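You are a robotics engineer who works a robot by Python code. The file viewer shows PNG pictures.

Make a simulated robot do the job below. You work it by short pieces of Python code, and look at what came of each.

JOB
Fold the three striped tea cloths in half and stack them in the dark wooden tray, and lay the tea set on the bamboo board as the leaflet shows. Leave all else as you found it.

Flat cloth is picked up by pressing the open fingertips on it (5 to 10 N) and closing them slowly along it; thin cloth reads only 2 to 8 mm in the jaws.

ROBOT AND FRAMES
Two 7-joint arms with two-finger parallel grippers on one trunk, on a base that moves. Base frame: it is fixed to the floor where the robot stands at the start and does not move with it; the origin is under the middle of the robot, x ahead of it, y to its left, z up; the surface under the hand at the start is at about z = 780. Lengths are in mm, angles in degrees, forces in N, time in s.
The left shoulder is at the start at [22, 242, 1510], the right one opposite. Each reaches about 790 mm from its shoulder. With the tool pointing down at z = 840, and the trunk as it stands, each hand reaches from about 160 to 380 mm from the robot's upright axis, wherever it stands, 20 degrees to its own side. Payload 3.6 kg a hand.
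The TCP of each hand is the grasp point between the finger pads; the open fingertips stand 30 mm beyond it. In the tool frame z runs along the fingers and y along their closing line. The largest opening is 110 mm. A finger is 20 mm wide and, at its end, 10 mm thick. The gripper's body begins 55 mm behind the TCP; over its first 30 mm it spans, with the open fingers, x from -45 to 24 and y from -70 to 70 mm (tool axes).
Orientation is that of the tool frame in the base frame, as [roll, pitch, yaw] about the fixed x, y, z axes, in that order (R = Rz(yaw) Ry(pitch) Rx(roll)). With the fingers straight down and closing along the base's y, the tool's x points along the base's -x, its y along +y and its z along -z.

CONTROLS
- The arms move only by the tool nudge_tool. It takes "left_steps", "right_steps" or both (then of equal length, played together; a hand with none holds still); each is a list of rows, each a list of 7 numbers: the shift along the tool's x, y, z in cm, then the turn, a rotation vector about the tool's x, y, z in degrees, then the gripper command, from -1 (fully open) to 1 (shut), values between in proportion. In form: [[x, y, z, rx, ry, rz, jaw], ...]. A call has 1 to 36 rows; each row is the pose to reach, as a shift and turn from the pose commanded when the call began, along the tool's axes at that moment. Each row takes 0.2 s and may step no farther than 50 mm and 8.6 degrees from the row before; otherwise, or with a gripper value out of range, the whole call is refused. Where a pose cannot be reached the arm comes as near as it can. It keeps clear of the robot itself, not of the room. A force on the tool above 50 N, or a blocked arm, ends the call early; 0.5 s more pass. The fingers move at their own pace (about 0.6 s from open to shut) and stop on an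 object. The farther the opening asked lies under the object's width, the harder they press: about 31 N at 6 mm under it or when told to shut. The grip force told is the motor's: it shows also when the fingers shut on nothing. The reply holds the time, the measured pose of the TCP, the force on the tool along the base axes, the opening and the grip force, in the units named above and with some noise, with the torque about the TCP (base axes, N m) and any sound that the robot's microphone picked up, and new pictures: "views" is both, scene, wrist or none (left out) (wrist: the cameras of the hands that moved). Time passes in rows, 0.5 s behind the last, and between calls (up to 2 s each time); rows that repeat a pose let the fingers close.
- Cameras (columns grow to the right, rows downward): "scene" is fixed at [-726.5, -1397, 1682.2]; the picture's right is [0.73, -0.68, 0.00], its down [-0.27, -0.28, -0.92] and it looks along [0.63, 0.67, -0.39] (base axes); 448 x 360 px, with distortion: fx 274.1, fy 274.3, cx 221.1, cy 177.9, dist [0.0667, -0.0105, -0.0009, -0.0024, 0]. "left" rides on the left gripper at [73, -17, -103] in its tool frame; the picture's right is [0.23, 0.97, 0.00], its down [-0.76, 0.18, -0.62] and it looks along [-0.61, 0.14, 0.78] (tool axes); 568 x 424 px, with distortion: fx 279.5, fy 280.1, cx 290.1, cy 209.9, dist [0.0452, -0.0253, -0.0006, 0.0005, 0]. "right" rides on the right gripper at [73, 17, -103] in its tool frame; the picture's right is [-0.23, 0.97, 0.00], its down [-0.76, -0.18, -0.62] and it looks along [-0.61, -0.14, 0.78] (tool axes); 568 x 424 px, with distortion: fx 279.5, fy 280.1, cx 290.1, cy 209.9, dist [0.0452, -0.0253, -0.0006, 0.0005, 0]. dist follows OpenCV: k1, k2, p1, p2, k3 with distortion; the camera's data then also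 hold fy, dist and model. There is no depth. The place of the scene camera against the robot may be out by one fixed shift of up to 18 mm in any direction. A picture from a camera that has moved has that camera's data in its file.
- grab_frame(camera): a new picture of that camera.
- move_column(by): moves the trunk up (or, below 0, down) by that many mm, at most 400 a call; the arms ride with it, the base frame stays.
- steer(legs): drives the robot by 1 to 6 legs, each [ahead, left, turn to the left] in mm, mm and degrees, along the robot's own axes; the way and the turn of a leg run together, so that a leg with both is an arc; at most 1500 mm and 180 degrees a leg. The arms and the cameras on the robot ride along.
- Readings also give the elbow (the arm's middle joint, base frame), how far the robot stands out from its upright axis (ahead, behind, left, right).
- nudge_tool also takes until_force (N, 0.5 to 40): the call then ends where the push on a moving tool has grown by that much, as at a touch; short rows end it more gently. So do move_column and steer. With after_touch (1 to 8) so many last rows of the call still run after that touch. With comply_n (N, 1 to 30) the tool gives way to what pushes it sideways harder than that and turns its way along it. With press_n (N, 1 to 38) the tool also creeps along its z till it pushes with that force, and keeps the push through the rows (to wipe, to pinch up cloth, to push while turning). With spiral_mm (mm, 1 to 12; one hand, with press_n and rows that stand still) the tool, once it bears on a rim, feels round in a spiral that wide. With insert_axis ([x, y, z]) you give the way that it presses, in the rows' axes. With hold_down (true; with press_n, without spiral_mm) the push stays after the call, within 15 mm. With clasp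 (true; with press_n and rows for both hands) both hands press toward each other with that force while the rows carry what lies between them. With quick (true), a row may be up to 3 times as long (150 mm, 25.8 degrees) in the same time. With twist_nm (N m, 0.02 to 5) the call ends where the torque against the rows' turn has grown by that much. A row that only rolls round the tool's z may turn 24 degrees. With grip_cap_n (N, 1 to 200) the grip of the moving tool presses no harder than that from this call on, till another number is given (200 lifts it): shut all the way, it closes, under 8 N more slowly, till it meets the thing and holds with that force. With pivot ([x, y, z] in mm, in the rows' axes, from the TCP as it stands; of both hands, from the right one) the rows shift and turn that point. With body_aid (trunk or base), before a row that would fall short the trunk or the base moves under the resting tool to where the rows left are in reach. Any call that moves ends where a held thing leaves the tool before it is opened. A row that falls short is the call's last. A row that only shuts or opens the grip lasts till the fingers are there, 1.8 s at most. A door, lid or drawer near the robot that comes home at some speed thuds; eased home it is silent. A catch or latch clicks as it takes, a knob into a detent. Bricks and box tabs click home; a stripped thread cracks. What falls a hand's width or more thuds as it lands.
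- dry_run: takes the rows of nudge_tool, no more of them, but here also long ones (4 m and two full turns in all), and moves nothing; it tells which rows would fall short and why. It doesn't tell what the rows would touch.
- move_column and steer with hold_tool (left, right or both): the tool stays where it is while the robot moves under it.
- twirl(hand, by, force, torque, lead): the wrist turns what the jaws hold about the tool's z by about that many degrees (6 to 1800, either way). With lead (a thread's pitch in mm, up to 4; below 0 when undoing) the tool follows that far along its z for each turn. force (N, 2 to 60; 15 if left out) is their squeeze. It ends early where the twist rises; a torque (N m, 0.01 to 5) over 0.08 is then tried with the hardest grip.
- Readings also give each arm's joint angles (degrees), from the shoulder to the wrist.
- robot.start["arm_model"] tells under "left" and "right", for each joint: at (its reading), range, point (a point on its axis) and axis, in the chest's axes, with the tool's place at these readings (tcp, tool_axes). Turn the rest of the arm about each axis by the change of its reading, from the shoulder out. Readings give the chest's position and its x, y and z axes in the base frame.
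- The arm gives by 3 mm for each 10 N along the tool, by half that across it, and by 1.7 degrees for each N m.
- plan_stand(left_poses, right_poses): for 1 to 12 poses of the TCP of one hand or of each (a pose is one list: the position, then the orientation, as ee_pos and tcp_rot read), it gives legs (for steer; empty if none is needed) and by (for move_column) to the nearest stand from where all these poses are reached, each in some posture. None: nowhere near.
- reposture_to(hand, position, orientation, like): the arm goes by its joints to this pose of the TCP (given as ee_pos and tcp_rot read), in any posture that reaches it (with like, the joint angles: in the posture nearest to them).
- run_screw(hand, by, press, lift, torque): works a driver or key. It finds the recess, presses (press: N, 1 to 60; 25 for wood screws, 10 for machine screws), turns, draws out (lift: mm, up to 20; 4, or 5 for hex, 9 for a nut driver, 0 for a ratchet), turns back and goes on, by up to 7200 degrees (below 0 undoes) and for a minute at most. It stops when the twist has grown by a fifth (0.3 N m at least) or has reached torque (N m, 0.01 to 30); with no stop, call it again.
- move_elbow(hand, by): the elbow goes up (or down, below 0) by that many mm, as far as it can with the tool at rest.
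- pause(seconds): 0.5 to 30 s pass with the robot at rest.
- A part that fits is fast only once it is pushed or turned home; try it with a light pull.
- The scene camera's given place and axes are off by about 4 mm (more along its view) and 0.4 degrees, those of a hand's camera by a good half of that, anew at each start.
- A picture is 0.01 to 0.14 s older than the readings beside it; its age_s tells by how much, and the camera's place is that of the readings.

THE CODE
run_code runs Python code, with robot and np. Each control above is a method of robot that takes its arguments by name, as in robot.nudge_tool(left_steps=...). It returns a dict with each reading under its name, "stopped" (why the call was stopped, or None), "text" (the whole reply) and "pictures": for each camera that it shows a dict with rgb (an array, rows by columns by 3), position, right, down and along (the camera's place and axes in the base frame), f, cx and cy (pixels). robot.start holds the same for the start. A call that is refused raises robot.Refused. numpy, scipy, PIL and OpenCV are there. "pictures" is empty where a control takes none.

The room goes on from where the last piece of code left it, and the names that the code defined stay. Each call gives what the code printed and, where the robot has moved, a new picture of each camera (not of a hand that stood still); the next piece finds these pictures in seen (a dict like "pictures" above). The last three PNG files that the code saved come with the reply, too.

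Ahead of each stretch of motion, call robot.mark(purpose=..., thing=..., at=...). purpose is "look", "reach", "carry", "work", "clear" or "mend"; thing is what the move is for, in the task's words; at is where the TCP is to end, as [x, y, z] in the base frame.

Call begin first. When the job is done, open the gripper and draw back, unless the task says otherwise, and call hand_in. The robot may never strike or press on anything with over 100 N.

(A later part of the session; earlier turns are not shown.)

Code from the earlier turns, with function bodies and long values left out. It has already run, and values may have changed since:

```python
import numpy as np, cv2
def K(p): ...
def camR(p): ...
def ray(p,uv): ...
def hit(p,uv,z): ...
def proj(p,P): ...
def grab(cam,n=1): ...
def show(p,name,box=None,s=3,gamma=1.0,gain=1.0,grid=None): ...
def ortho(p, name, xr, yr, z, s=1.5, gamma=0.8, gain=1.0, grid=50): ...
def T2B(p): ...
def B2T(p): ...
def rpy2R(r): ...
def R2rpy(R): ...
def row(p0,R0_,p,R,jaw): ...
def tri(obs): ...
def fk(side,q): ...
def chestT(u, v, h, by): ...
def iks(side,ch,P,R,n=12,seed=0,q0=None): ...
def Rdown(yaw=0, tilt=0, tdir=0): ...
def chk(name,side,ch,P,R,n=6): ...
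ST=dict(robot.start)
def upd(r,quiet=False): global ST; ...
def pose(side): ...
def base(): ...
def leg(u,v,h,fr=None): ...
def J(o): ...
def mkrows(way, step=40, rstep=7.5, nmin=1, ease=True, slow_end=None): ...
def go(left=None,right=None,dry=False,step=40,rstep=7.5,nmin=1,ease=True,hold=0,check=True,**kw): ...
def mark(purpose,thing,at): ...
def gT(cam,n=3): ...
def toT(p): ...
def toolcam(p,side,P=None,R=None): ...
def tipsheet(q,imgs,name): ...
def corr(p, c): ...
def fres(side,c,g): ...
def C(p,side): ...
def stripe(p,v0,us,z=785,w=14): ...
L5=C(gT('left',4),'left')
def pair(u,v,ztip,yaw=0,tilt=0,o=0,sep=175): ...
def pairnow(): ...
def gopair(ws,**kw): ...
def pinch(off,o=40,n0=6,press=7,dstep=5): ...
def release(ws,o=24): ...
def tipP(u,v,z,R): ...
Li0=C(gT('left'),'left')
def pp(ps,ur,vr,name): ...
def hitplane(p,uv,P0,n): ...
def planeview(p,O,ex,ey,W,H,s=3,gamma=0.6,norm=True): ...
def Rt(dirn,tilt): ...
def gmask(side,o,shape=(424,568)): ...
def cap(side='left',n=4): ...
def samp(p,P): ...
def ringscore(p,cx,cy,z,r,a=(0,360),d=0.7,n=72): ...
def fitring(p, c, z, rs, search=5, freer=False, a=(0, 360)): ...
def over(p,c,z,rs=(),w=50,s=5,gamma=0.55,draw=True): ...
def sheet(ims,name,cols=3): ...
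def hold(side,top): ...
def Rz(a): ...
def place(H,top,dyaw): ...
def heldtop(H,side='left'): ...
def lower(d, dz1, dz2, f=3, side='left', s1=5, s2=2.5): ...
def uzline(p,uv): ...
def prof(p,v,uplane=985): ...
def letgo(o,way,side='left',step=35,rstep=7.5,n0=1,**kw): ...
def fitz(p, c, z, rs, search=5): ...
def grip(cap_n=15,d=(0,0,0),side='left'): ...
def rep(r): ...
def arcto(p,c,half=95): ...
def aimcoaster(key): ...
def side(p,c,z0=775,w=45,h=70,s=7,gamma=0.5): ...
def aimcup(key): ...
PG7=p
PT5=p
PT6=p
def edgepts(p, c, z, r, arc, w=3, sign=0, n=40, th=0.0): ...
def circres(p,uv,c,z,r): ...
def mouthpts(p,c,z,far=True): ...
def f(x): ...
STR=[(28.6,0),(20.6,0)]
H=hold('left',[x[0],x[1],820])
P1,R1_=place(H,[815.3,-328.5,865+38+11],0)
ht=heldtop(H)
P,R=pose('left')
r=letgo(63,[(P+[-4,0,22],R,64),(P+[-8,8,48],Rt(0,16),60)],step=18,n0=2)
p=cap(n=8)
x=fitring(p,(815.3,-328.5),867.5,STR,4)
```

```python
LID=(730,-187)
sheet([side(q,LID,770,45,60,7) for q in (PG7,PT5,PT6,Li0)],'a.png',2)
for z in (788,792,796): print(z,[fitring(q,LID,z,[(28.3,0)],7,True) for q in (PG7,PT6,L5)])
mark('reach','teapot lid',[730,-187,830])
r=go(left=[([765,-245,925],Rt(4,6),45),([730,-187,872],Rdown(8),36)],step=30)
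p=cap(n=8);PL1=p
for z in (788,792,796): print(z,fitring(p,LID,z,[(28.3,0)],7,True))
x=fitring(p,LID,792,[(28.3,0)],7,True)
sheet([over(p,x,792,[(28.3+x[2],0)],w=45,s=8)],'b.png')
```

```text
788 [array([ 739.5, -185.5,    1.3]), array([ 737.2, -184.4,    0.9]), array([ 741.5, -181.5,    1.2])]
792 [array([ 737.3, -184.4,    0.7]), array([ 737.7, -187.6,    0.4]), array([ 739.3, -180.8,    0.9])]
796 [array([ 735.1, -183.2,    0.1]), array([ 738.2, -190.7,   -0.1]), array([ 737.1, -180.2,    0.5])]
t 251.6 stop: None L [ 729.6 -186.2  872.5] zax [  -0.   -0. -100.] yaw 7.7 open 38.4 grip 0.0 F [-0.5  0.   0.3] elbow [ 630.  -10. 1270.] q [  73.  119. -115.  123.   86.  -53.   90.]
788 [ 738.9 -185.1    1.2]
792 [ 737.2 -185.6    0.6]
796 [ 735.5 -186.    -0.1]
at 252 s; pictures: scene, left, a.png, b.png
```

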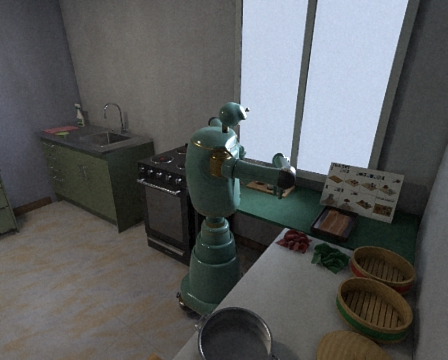

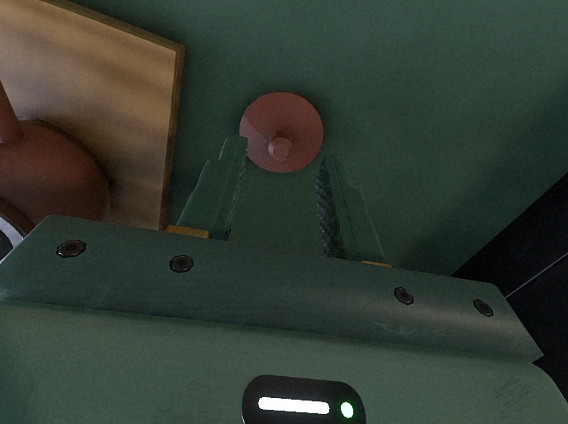

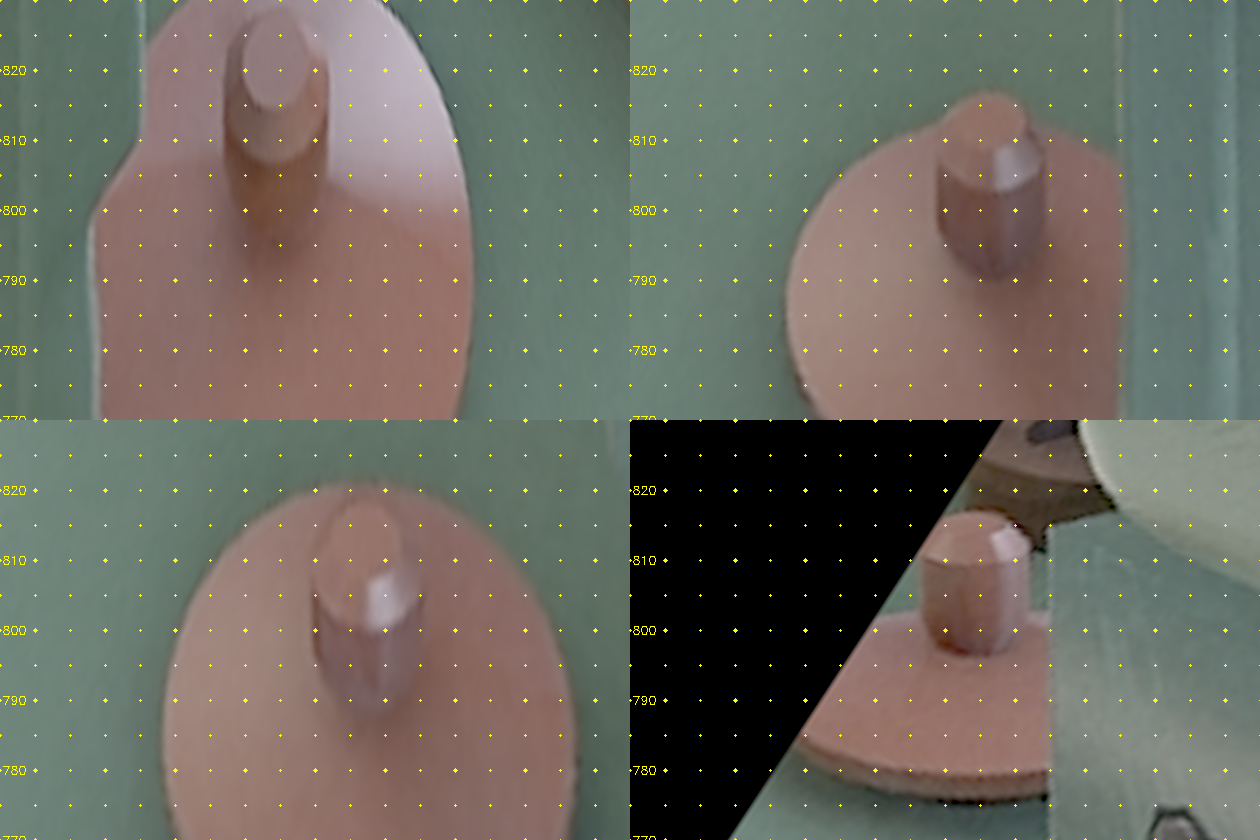

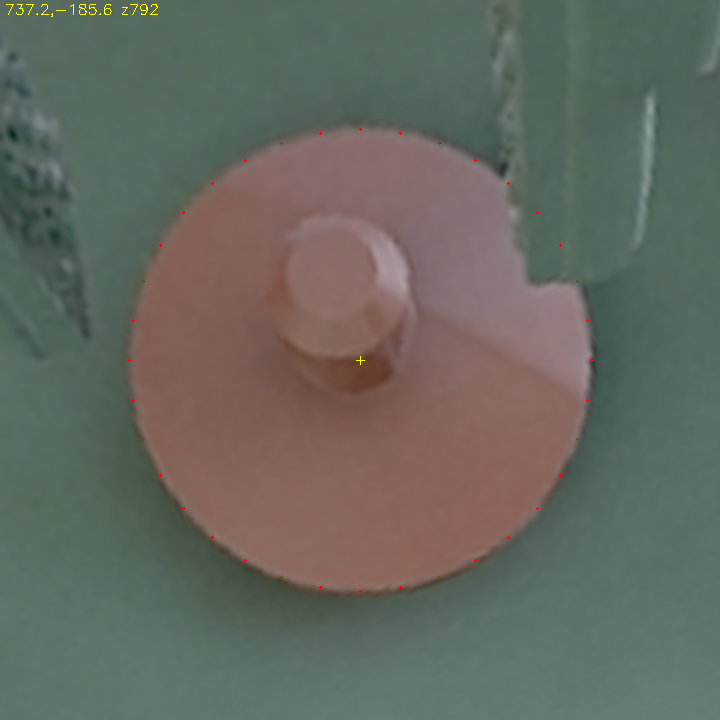

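```python
p=cap()
print(pose('left'))
show(p,'a.png')
```

```text
(array([ 729.6, -186.2,  872.5]), array([[-1. , -0.1, -0. ],
       [-0.1,  1. , -0. ],
       [ 0. , -0. , -1. ]]))
at 252 s; pictures: a.png
```

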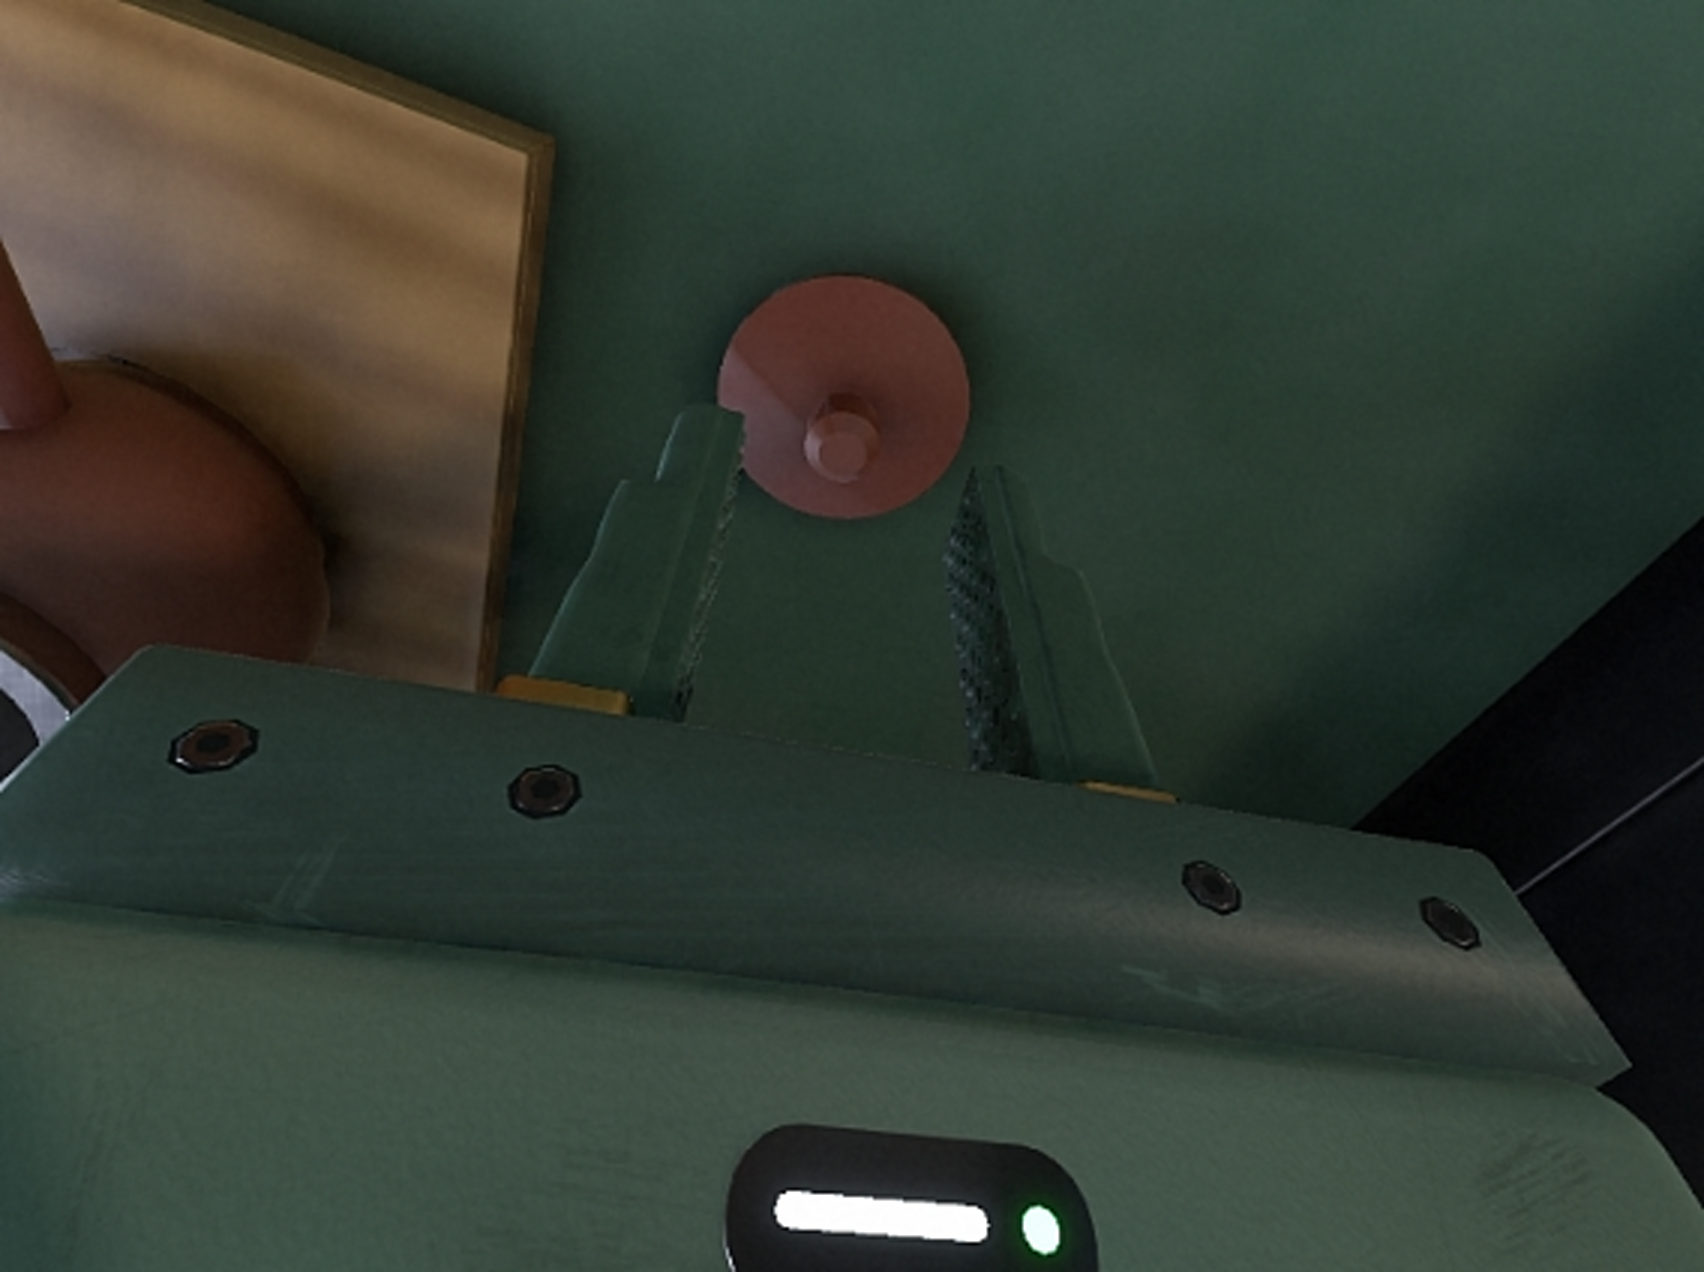

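```python
c=fitring(p,(737.3,-185.6),792,[(28.9,0)],4,True);print(c)
mark('reach','teapot lid',[737.3,-185.6,831])
R=Rdown(7.7)
r=go(left=[(np.array([737.3,-185.6,848.]),R,32),(np.array([737.3,-185.6,831.5]),R,30)],step=15)
rep(r)
p=cap();print(pose('left'))
c=fitring(p,(737.3,-185.6),792,[(28.9,0)],4,True);print(c)
show(p,'a.png',(180,60,420,280),5)
sheet([over(p,c[:2],792,[(28.9,0),(7.5,19)]),side(p,c[:2])],'b.png',2)
```

```text
[ 737.2 -185.6   -0. ]
t 253.0 stop: None L [ 737.8 -185.7  831.2] zax [  -0.    0. -100.] yaw 8.1 open 29.5 grip 0.0 F [-0.7  0.5  0.1] elbow [ 656.  -28. 1250.] q [  76.  112. -124.  116.   81.  -46.   91.]
t 253.0 stop: None L [ 737.8 -185.7  831.2] zax [  -0.    0. -100.] yaw 8.1 open 29.5 grip 0.0 F [-0.7  0.5  0.1] elbow [ 656.  -28. 1250.] q [  76.  112. -124.  116.   81.  -46.   91.]
(array([ 737.8, -185.7,  831.2]), array([[-1. , -0.1, -0. ],
       [-0.1,  1. ,  0. ],
       [ 0. ,  0. , -1. ]]))
[ 736.9 -185.5   -0.1]
at 253 s; pictures: scene, left, a.png, b.png
```

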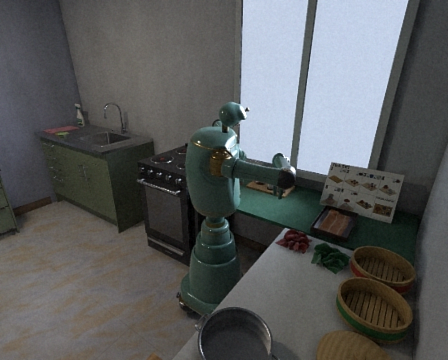

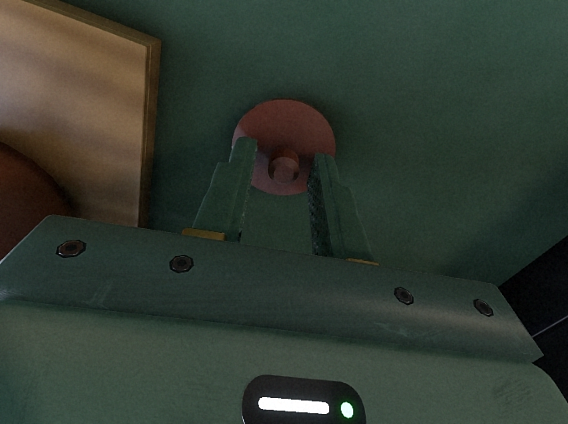

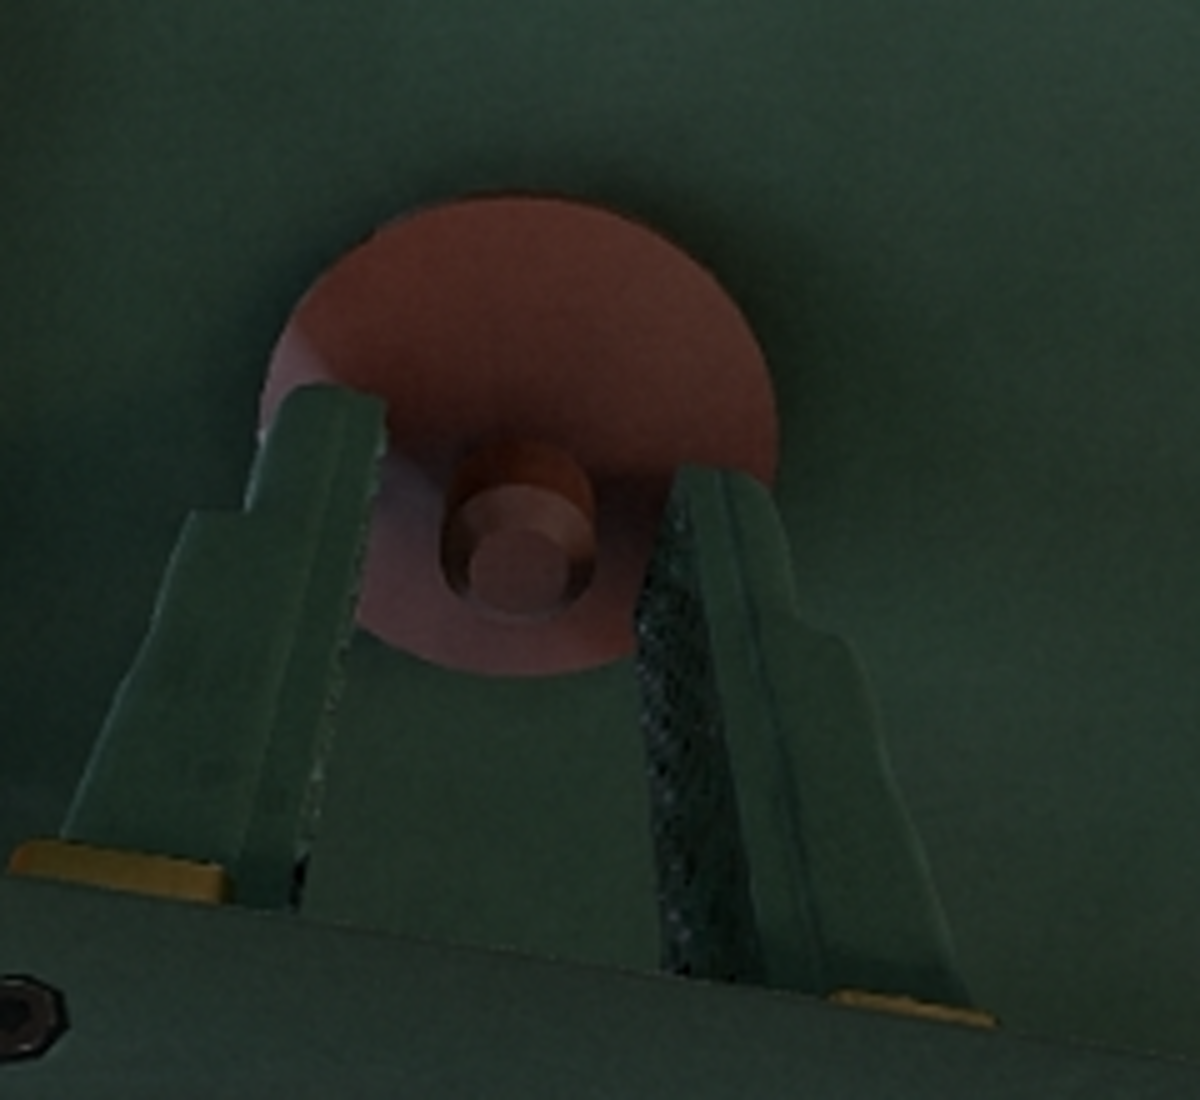

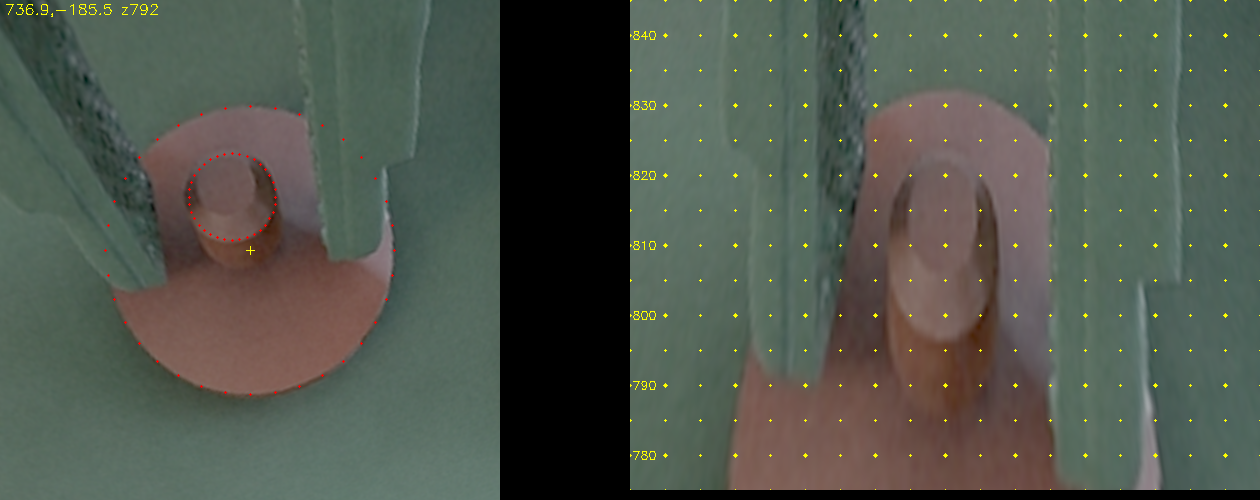

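```python
r=grip(14);rep(r)
p=cap();print(pose('left'))
c=fitring(p,(737.3,-185.6),792,[(28.9,0)],4,True);print(c)
H=hold('left',[c[0],c[1],792]);print(H['off'])
pl0=p
show(p,'a.png',(180,60,420,280),5)
sheet([over(p,c[:2],792,[(28.9,0),(7.5,19)])],'b.png',1)
```

```text
t 254.3 stop: None L [ 737.3 -185.7  831.3] zax [  -0.    0. -100.] yaw 8.1 open 14.9 grip 12.4 F [-1.   0.5  1.1] elbow [ 656.  -28. 1250.] q [  75.  112. -124.  116.   81.  -46.   91.]
(array([ 737.3, -185.7,  831.3]), array([[-1. , -0.1, -0. ],
       [-0.1,  1. ,  0. ],
       [ 0. ,  0. , -1. ]]))
[ 736.7 -185.6   -0.2]
[ 0.6  0.1 39.3]
at 254 s; pictures: scene, left, a.png, b.png
```

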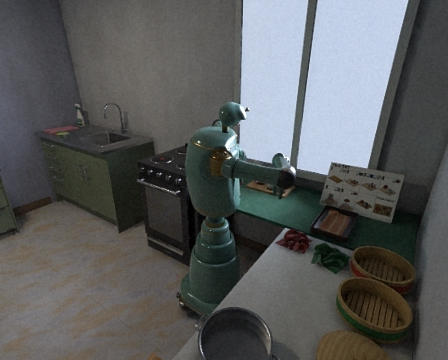

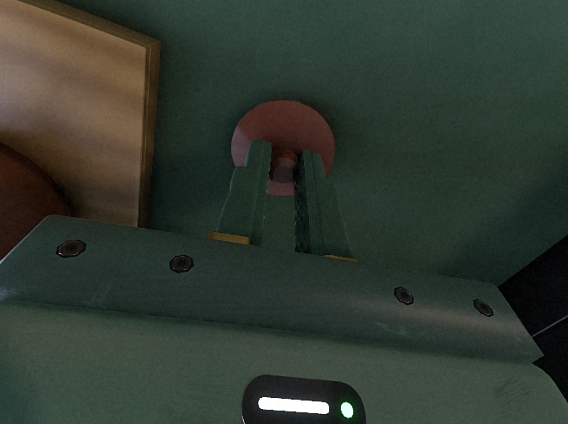

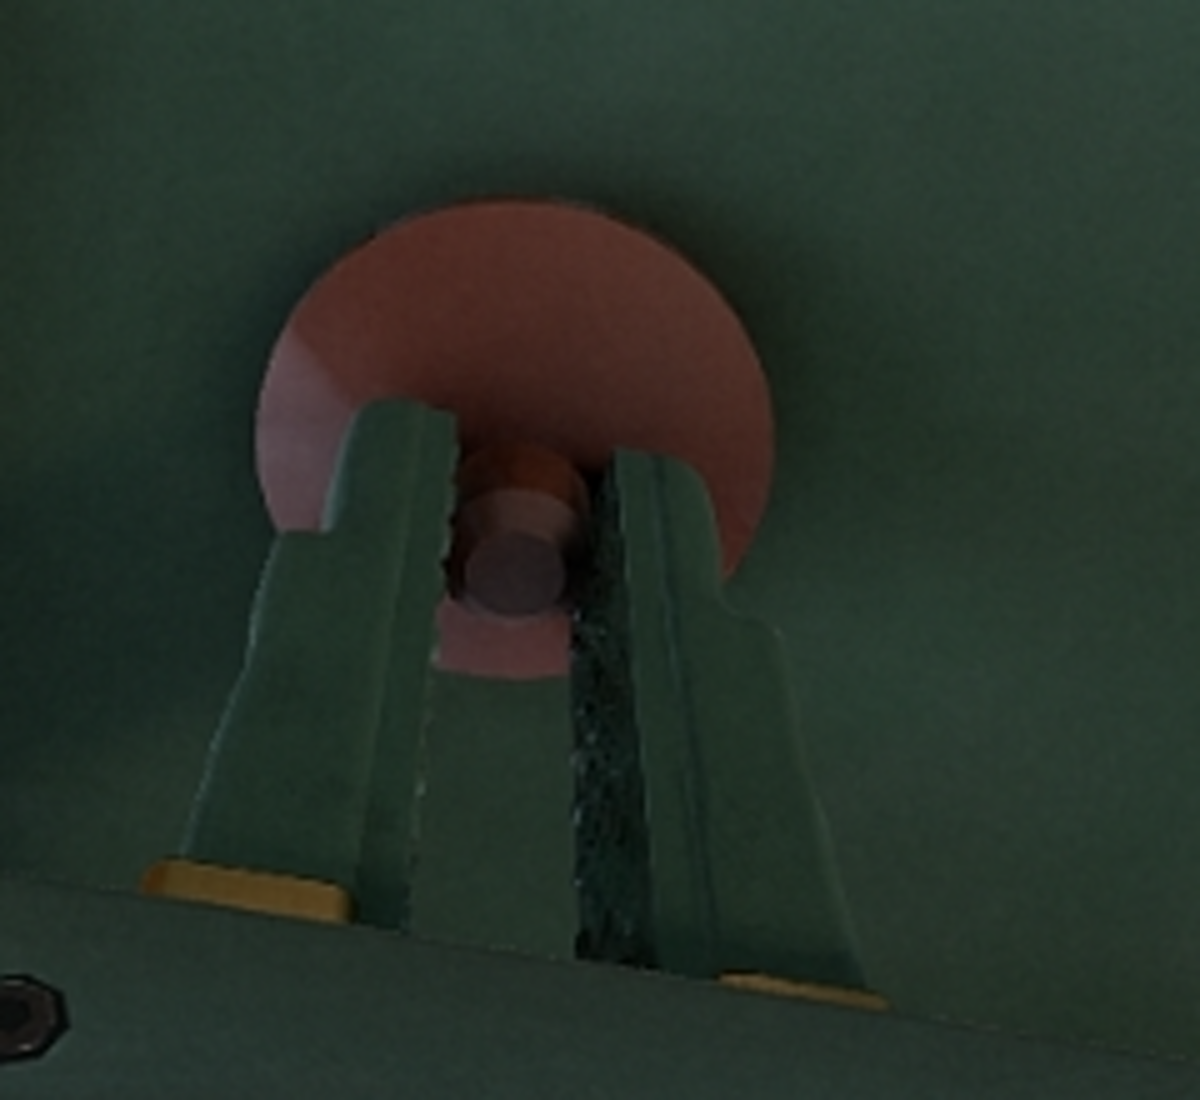

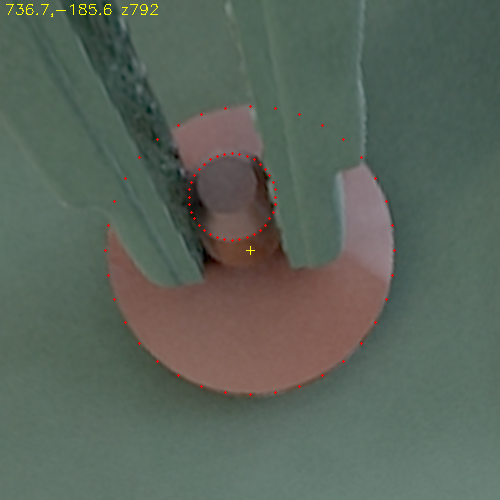

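```python
way=[]
for top,dy in (((738,-188,830),0),((755,-222,888),-2),((795,-293,903),-6),((815,-329.3,895),-8)):
    P,R=place(H,top,dy);way.append((P,R,0))
mark('carry','teapot lid',place(H,(815,-329.3,869),-8)[0])
r=go(left=way,step=30)
p=cap();print(pose('left'),heldtop(H))
pl1=p
show(p,'a.png',(160,20,440,280),4)
t=heldtop(H)
c=fitring(p,t[:2],t[2],[(28.7,0)],4,True);print('lid',c)
f=fitring(p,(815,-329.3),866,[(28.6,0,arcto(p,(815,-329.3),70))],4);print('flange',f)
sheet([over(p,c[:2],t[2],[(28.7,0)]),over(p,f[:2],866,[(28.6,0),(20.5,0)])],'b.png',2)
```

```text
t 256.7 stop: None L [ 815.  -329.5  933.8] zax [  -0.   -0. -100.] yaw 0.4 open 14.9 grip 11.7 F [-0.8  0.3  0. ] elbow [ 706.  -88. 1240.] q [ 72.  99. -89. 110. 108. -79.  95.]
(array([ 815. , -329.5,  933.8]), array([[-1., -0., -0.],
       [-0.,  1., -0.],
       [ 0., -0., -1.]])) [ 814.3 -329.4  894.5]
lid [ 813.7 -329.6    0.2]
flange [ 815.5 -327.8]
at 257 s; pictures: scene, left, a.png, b.png
```

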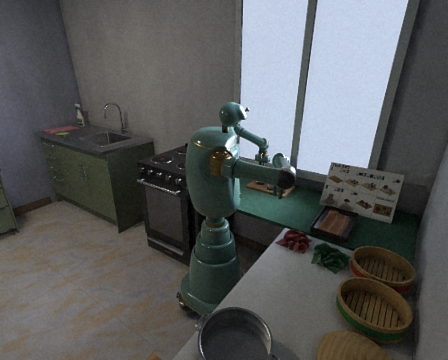

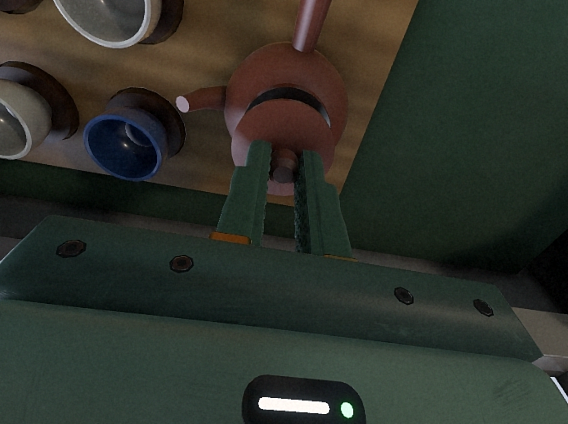

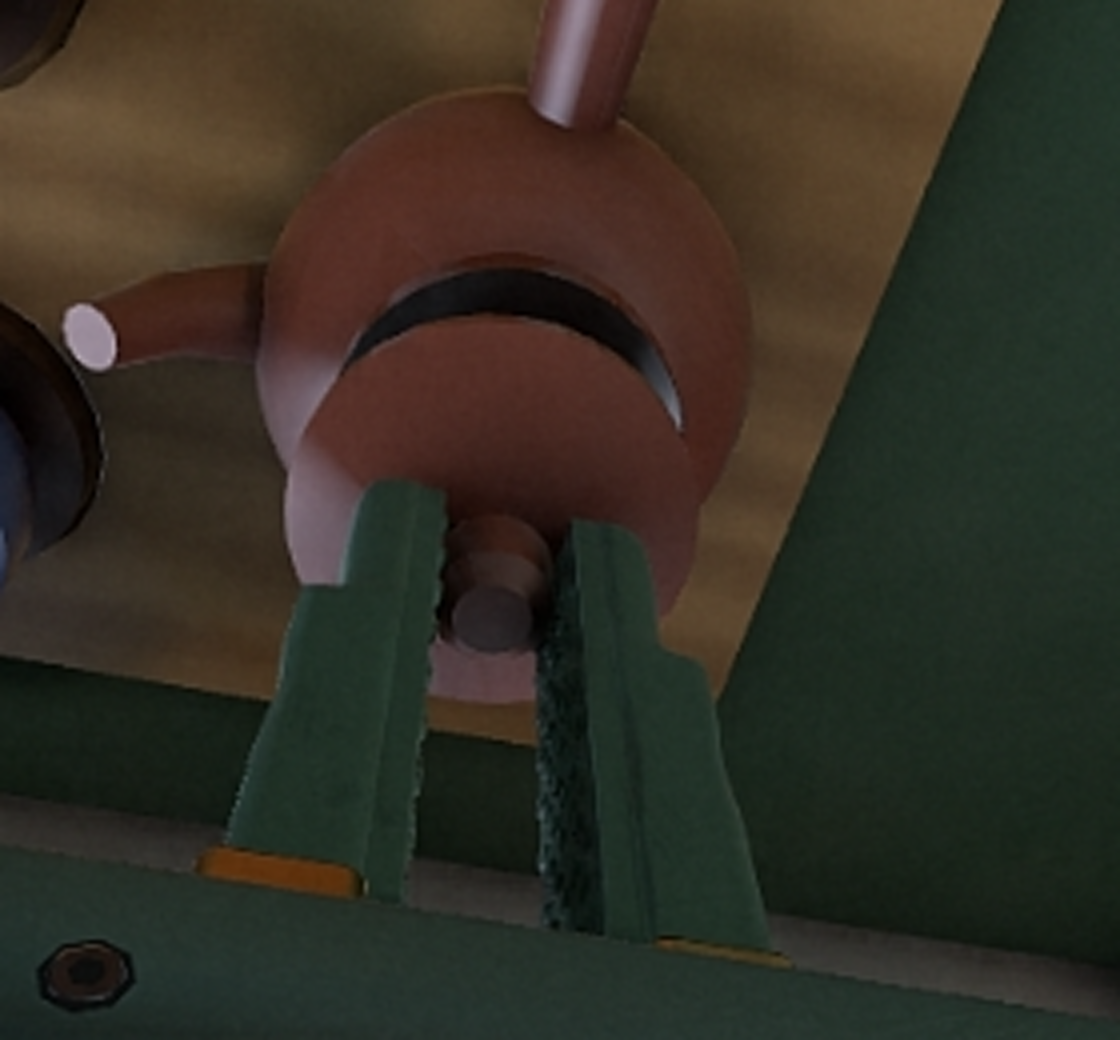

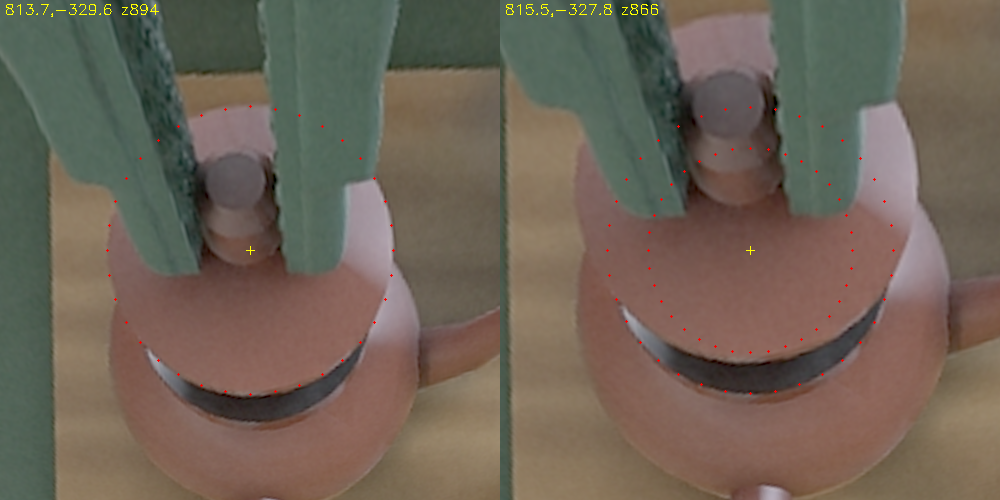

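```python
for half in (45,55,60,65):
    print(half,fitring(p,(815,-329),866,[(28.6,0,arcto(p,(815,-329.3),half))],4))
for z in (835,840,845):
    print('body',z,fitring(p,(815,-329),z,[(45,0,arcto(p,(815,-329.3),95))],5,True))
sheet([over(p,(815.5,-328.2),866,[(28.6,0),(20.5,0)],w=40,s=12)],'b.png',1)
```

```text
45 [ 815.4 -327.7]
55 [ 815.4 -327.7]
60 [ 815.5 -327.7]
65 [ 815.5 -327.7]
body 835 [ 813.9 -328.2   -1. ]
body 840 [ 812.2 -328.5   -2. ]
body 845 [ 811.  -329.1   -2.7]
at 257 s; pictures: b.png
```

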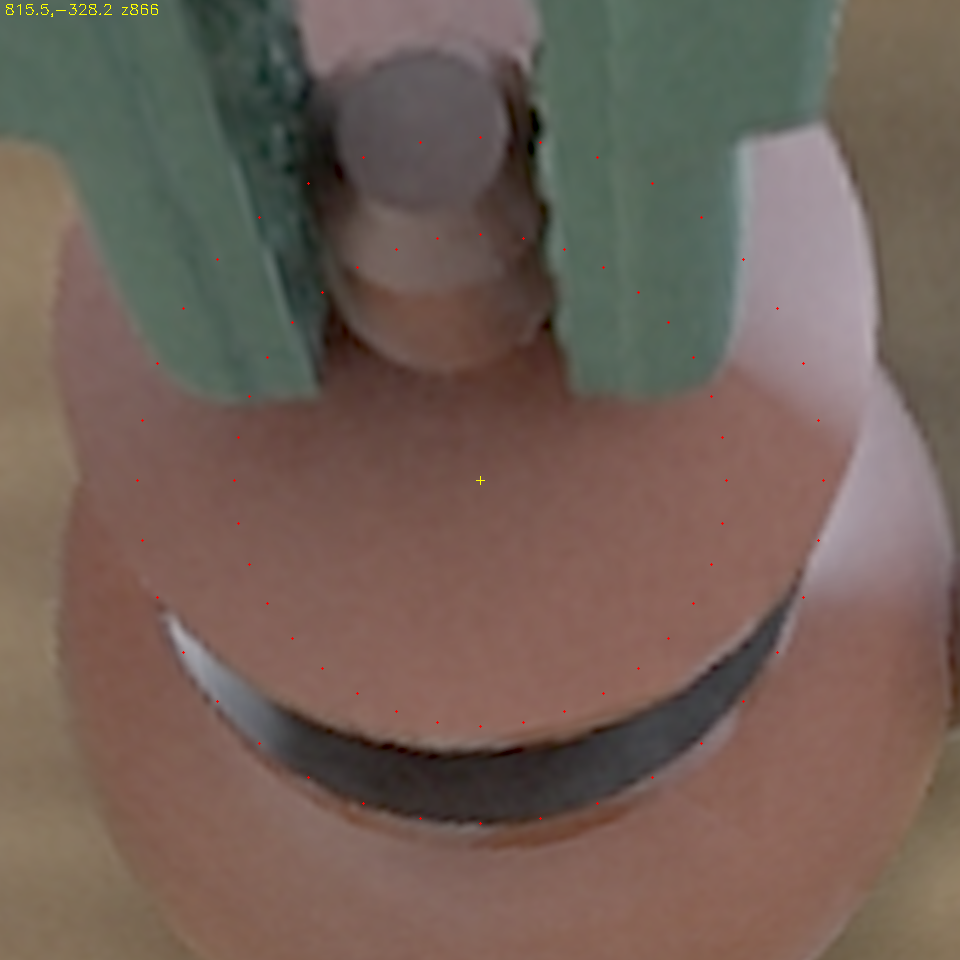

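```python
r=lower(np.array([1.4,1.7]),12,31,f=2.5,s1=4,s2=2.0)
print(r['stopped'],heldtop(H))
p=cap();t=heldtop(H)
c=fitring(p,t[:2],t[2],[(28.7,0)],4,True);print('lid',c)
show(p,'a.png',(160,20,440,280),4)
sheet([over(p,c[:2],t[2],[(28.7,0)]),side(p,c[:2],830)],'b.png',2)
```

```text
t 259.3 stop: stopped in row 11 (left hand): the force L [ 817.  -328.2  911.5] zax [  -0.    0. -100.] yaw -0.2 open 14.9 grip 12.4 F [-0.6  0.8  0.2] elbow [ 710.  -95. 1236.] q [ 70.  97. -91. 108. 105. -74.  92.]
stopped in row 11 (left hand): the force on the tool changed by as much as was asked; the commanded pose now lies on the row's line, as far along as the tool got [ 816.4 -328.1  872.2]
lid [ 815.9 -328.    -0.2]
at 259 s; pictures: scene, left, a.png, b.png
```

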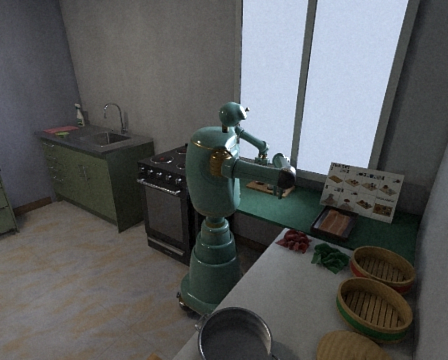

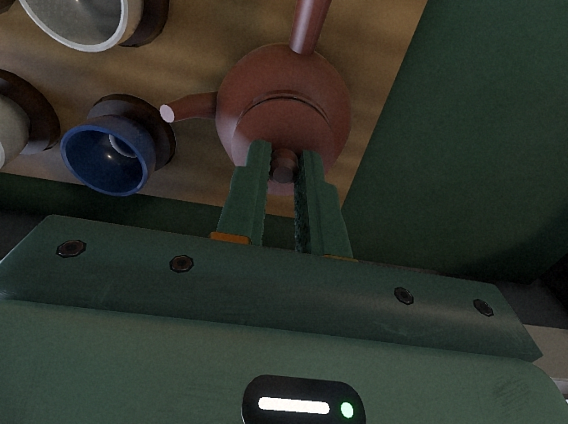

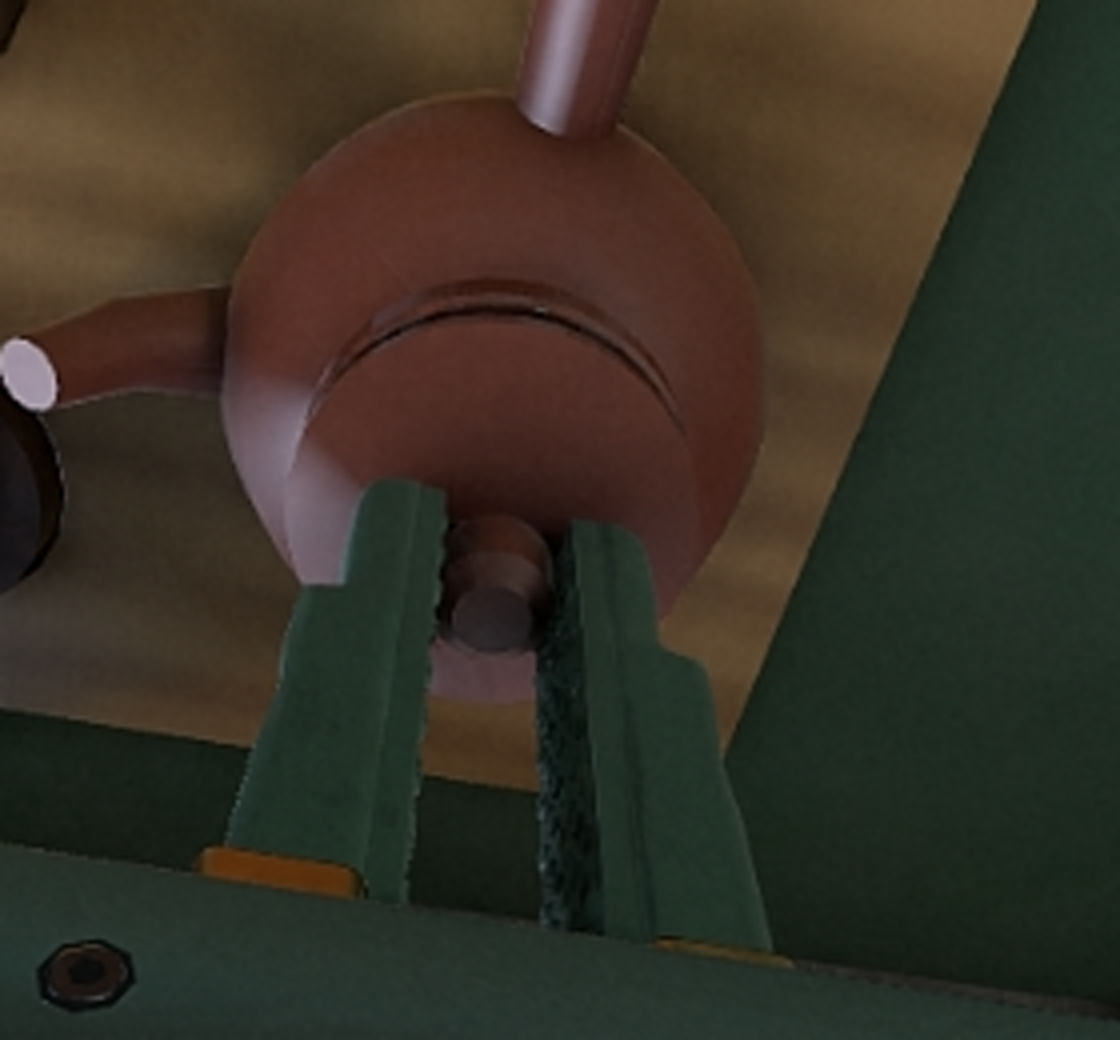

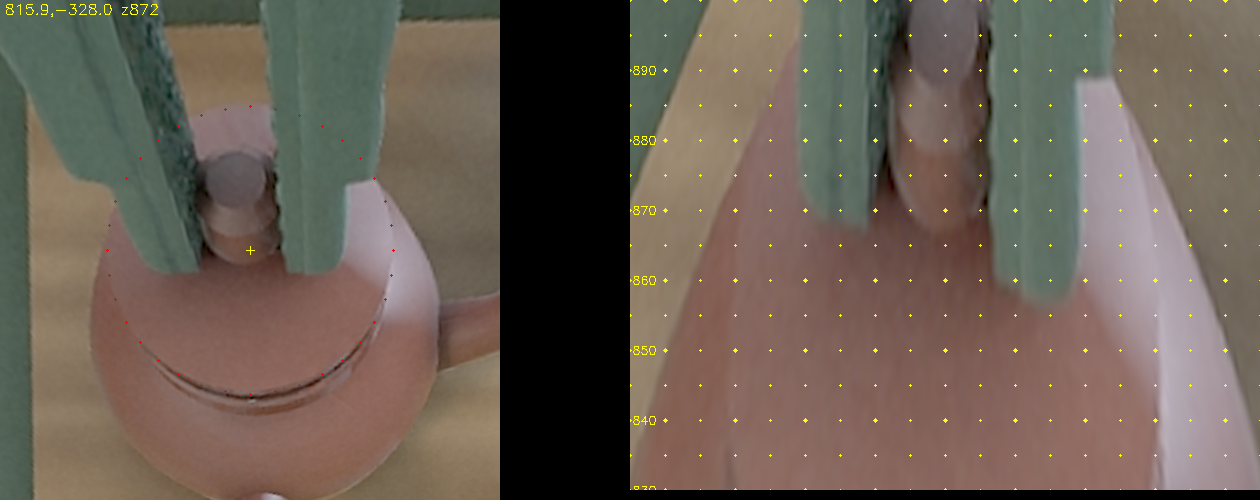

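```python
P,R=pose('left')
end=np.array([680.,-360,1010])
mark('clear','teapot lid',end)
r=letgo(38,[(P+[0,0,35],R,38),(P+[-35,-6,75],R,50),(end,R,60)],step=30,n0=2)
p=cap(n=6);print(pose('left'))
pf=p
show(p,'a.png',None,3,0.7) if False else show(p,'a.png')
c=fitring(p,(815.5,-328),871,[(28.7,0)],4,True);print('lid',c)
sheet([over(p,c[:2],871,[(28.7,0),(7.5,19)],w=55,s=7),side(p,c[:2],790,55,110,7)],'b.png',2)
```

```text
t 262.0 stop: None L [ 679.5 -360.2 1010.1] zax [   0.    0. -100.] yaw -0.0 open 58.8 grip 0.1 F [-0.6  0.2  0.3] elbow [ 697.  -76. 1254.] q [ 72. 102. -77. 140. 114. -95. 128.]
(array([ 679.5, -360.2, 1010.1]), array([[-1.,  0.,  0.],
       [ 0.,  1.,  0.],
       [ 0.,  0., -1.]]))
lid [ 816.2 -327.5    0.3]
at 262 s; pictures: scene, left, a.png, b.png
```

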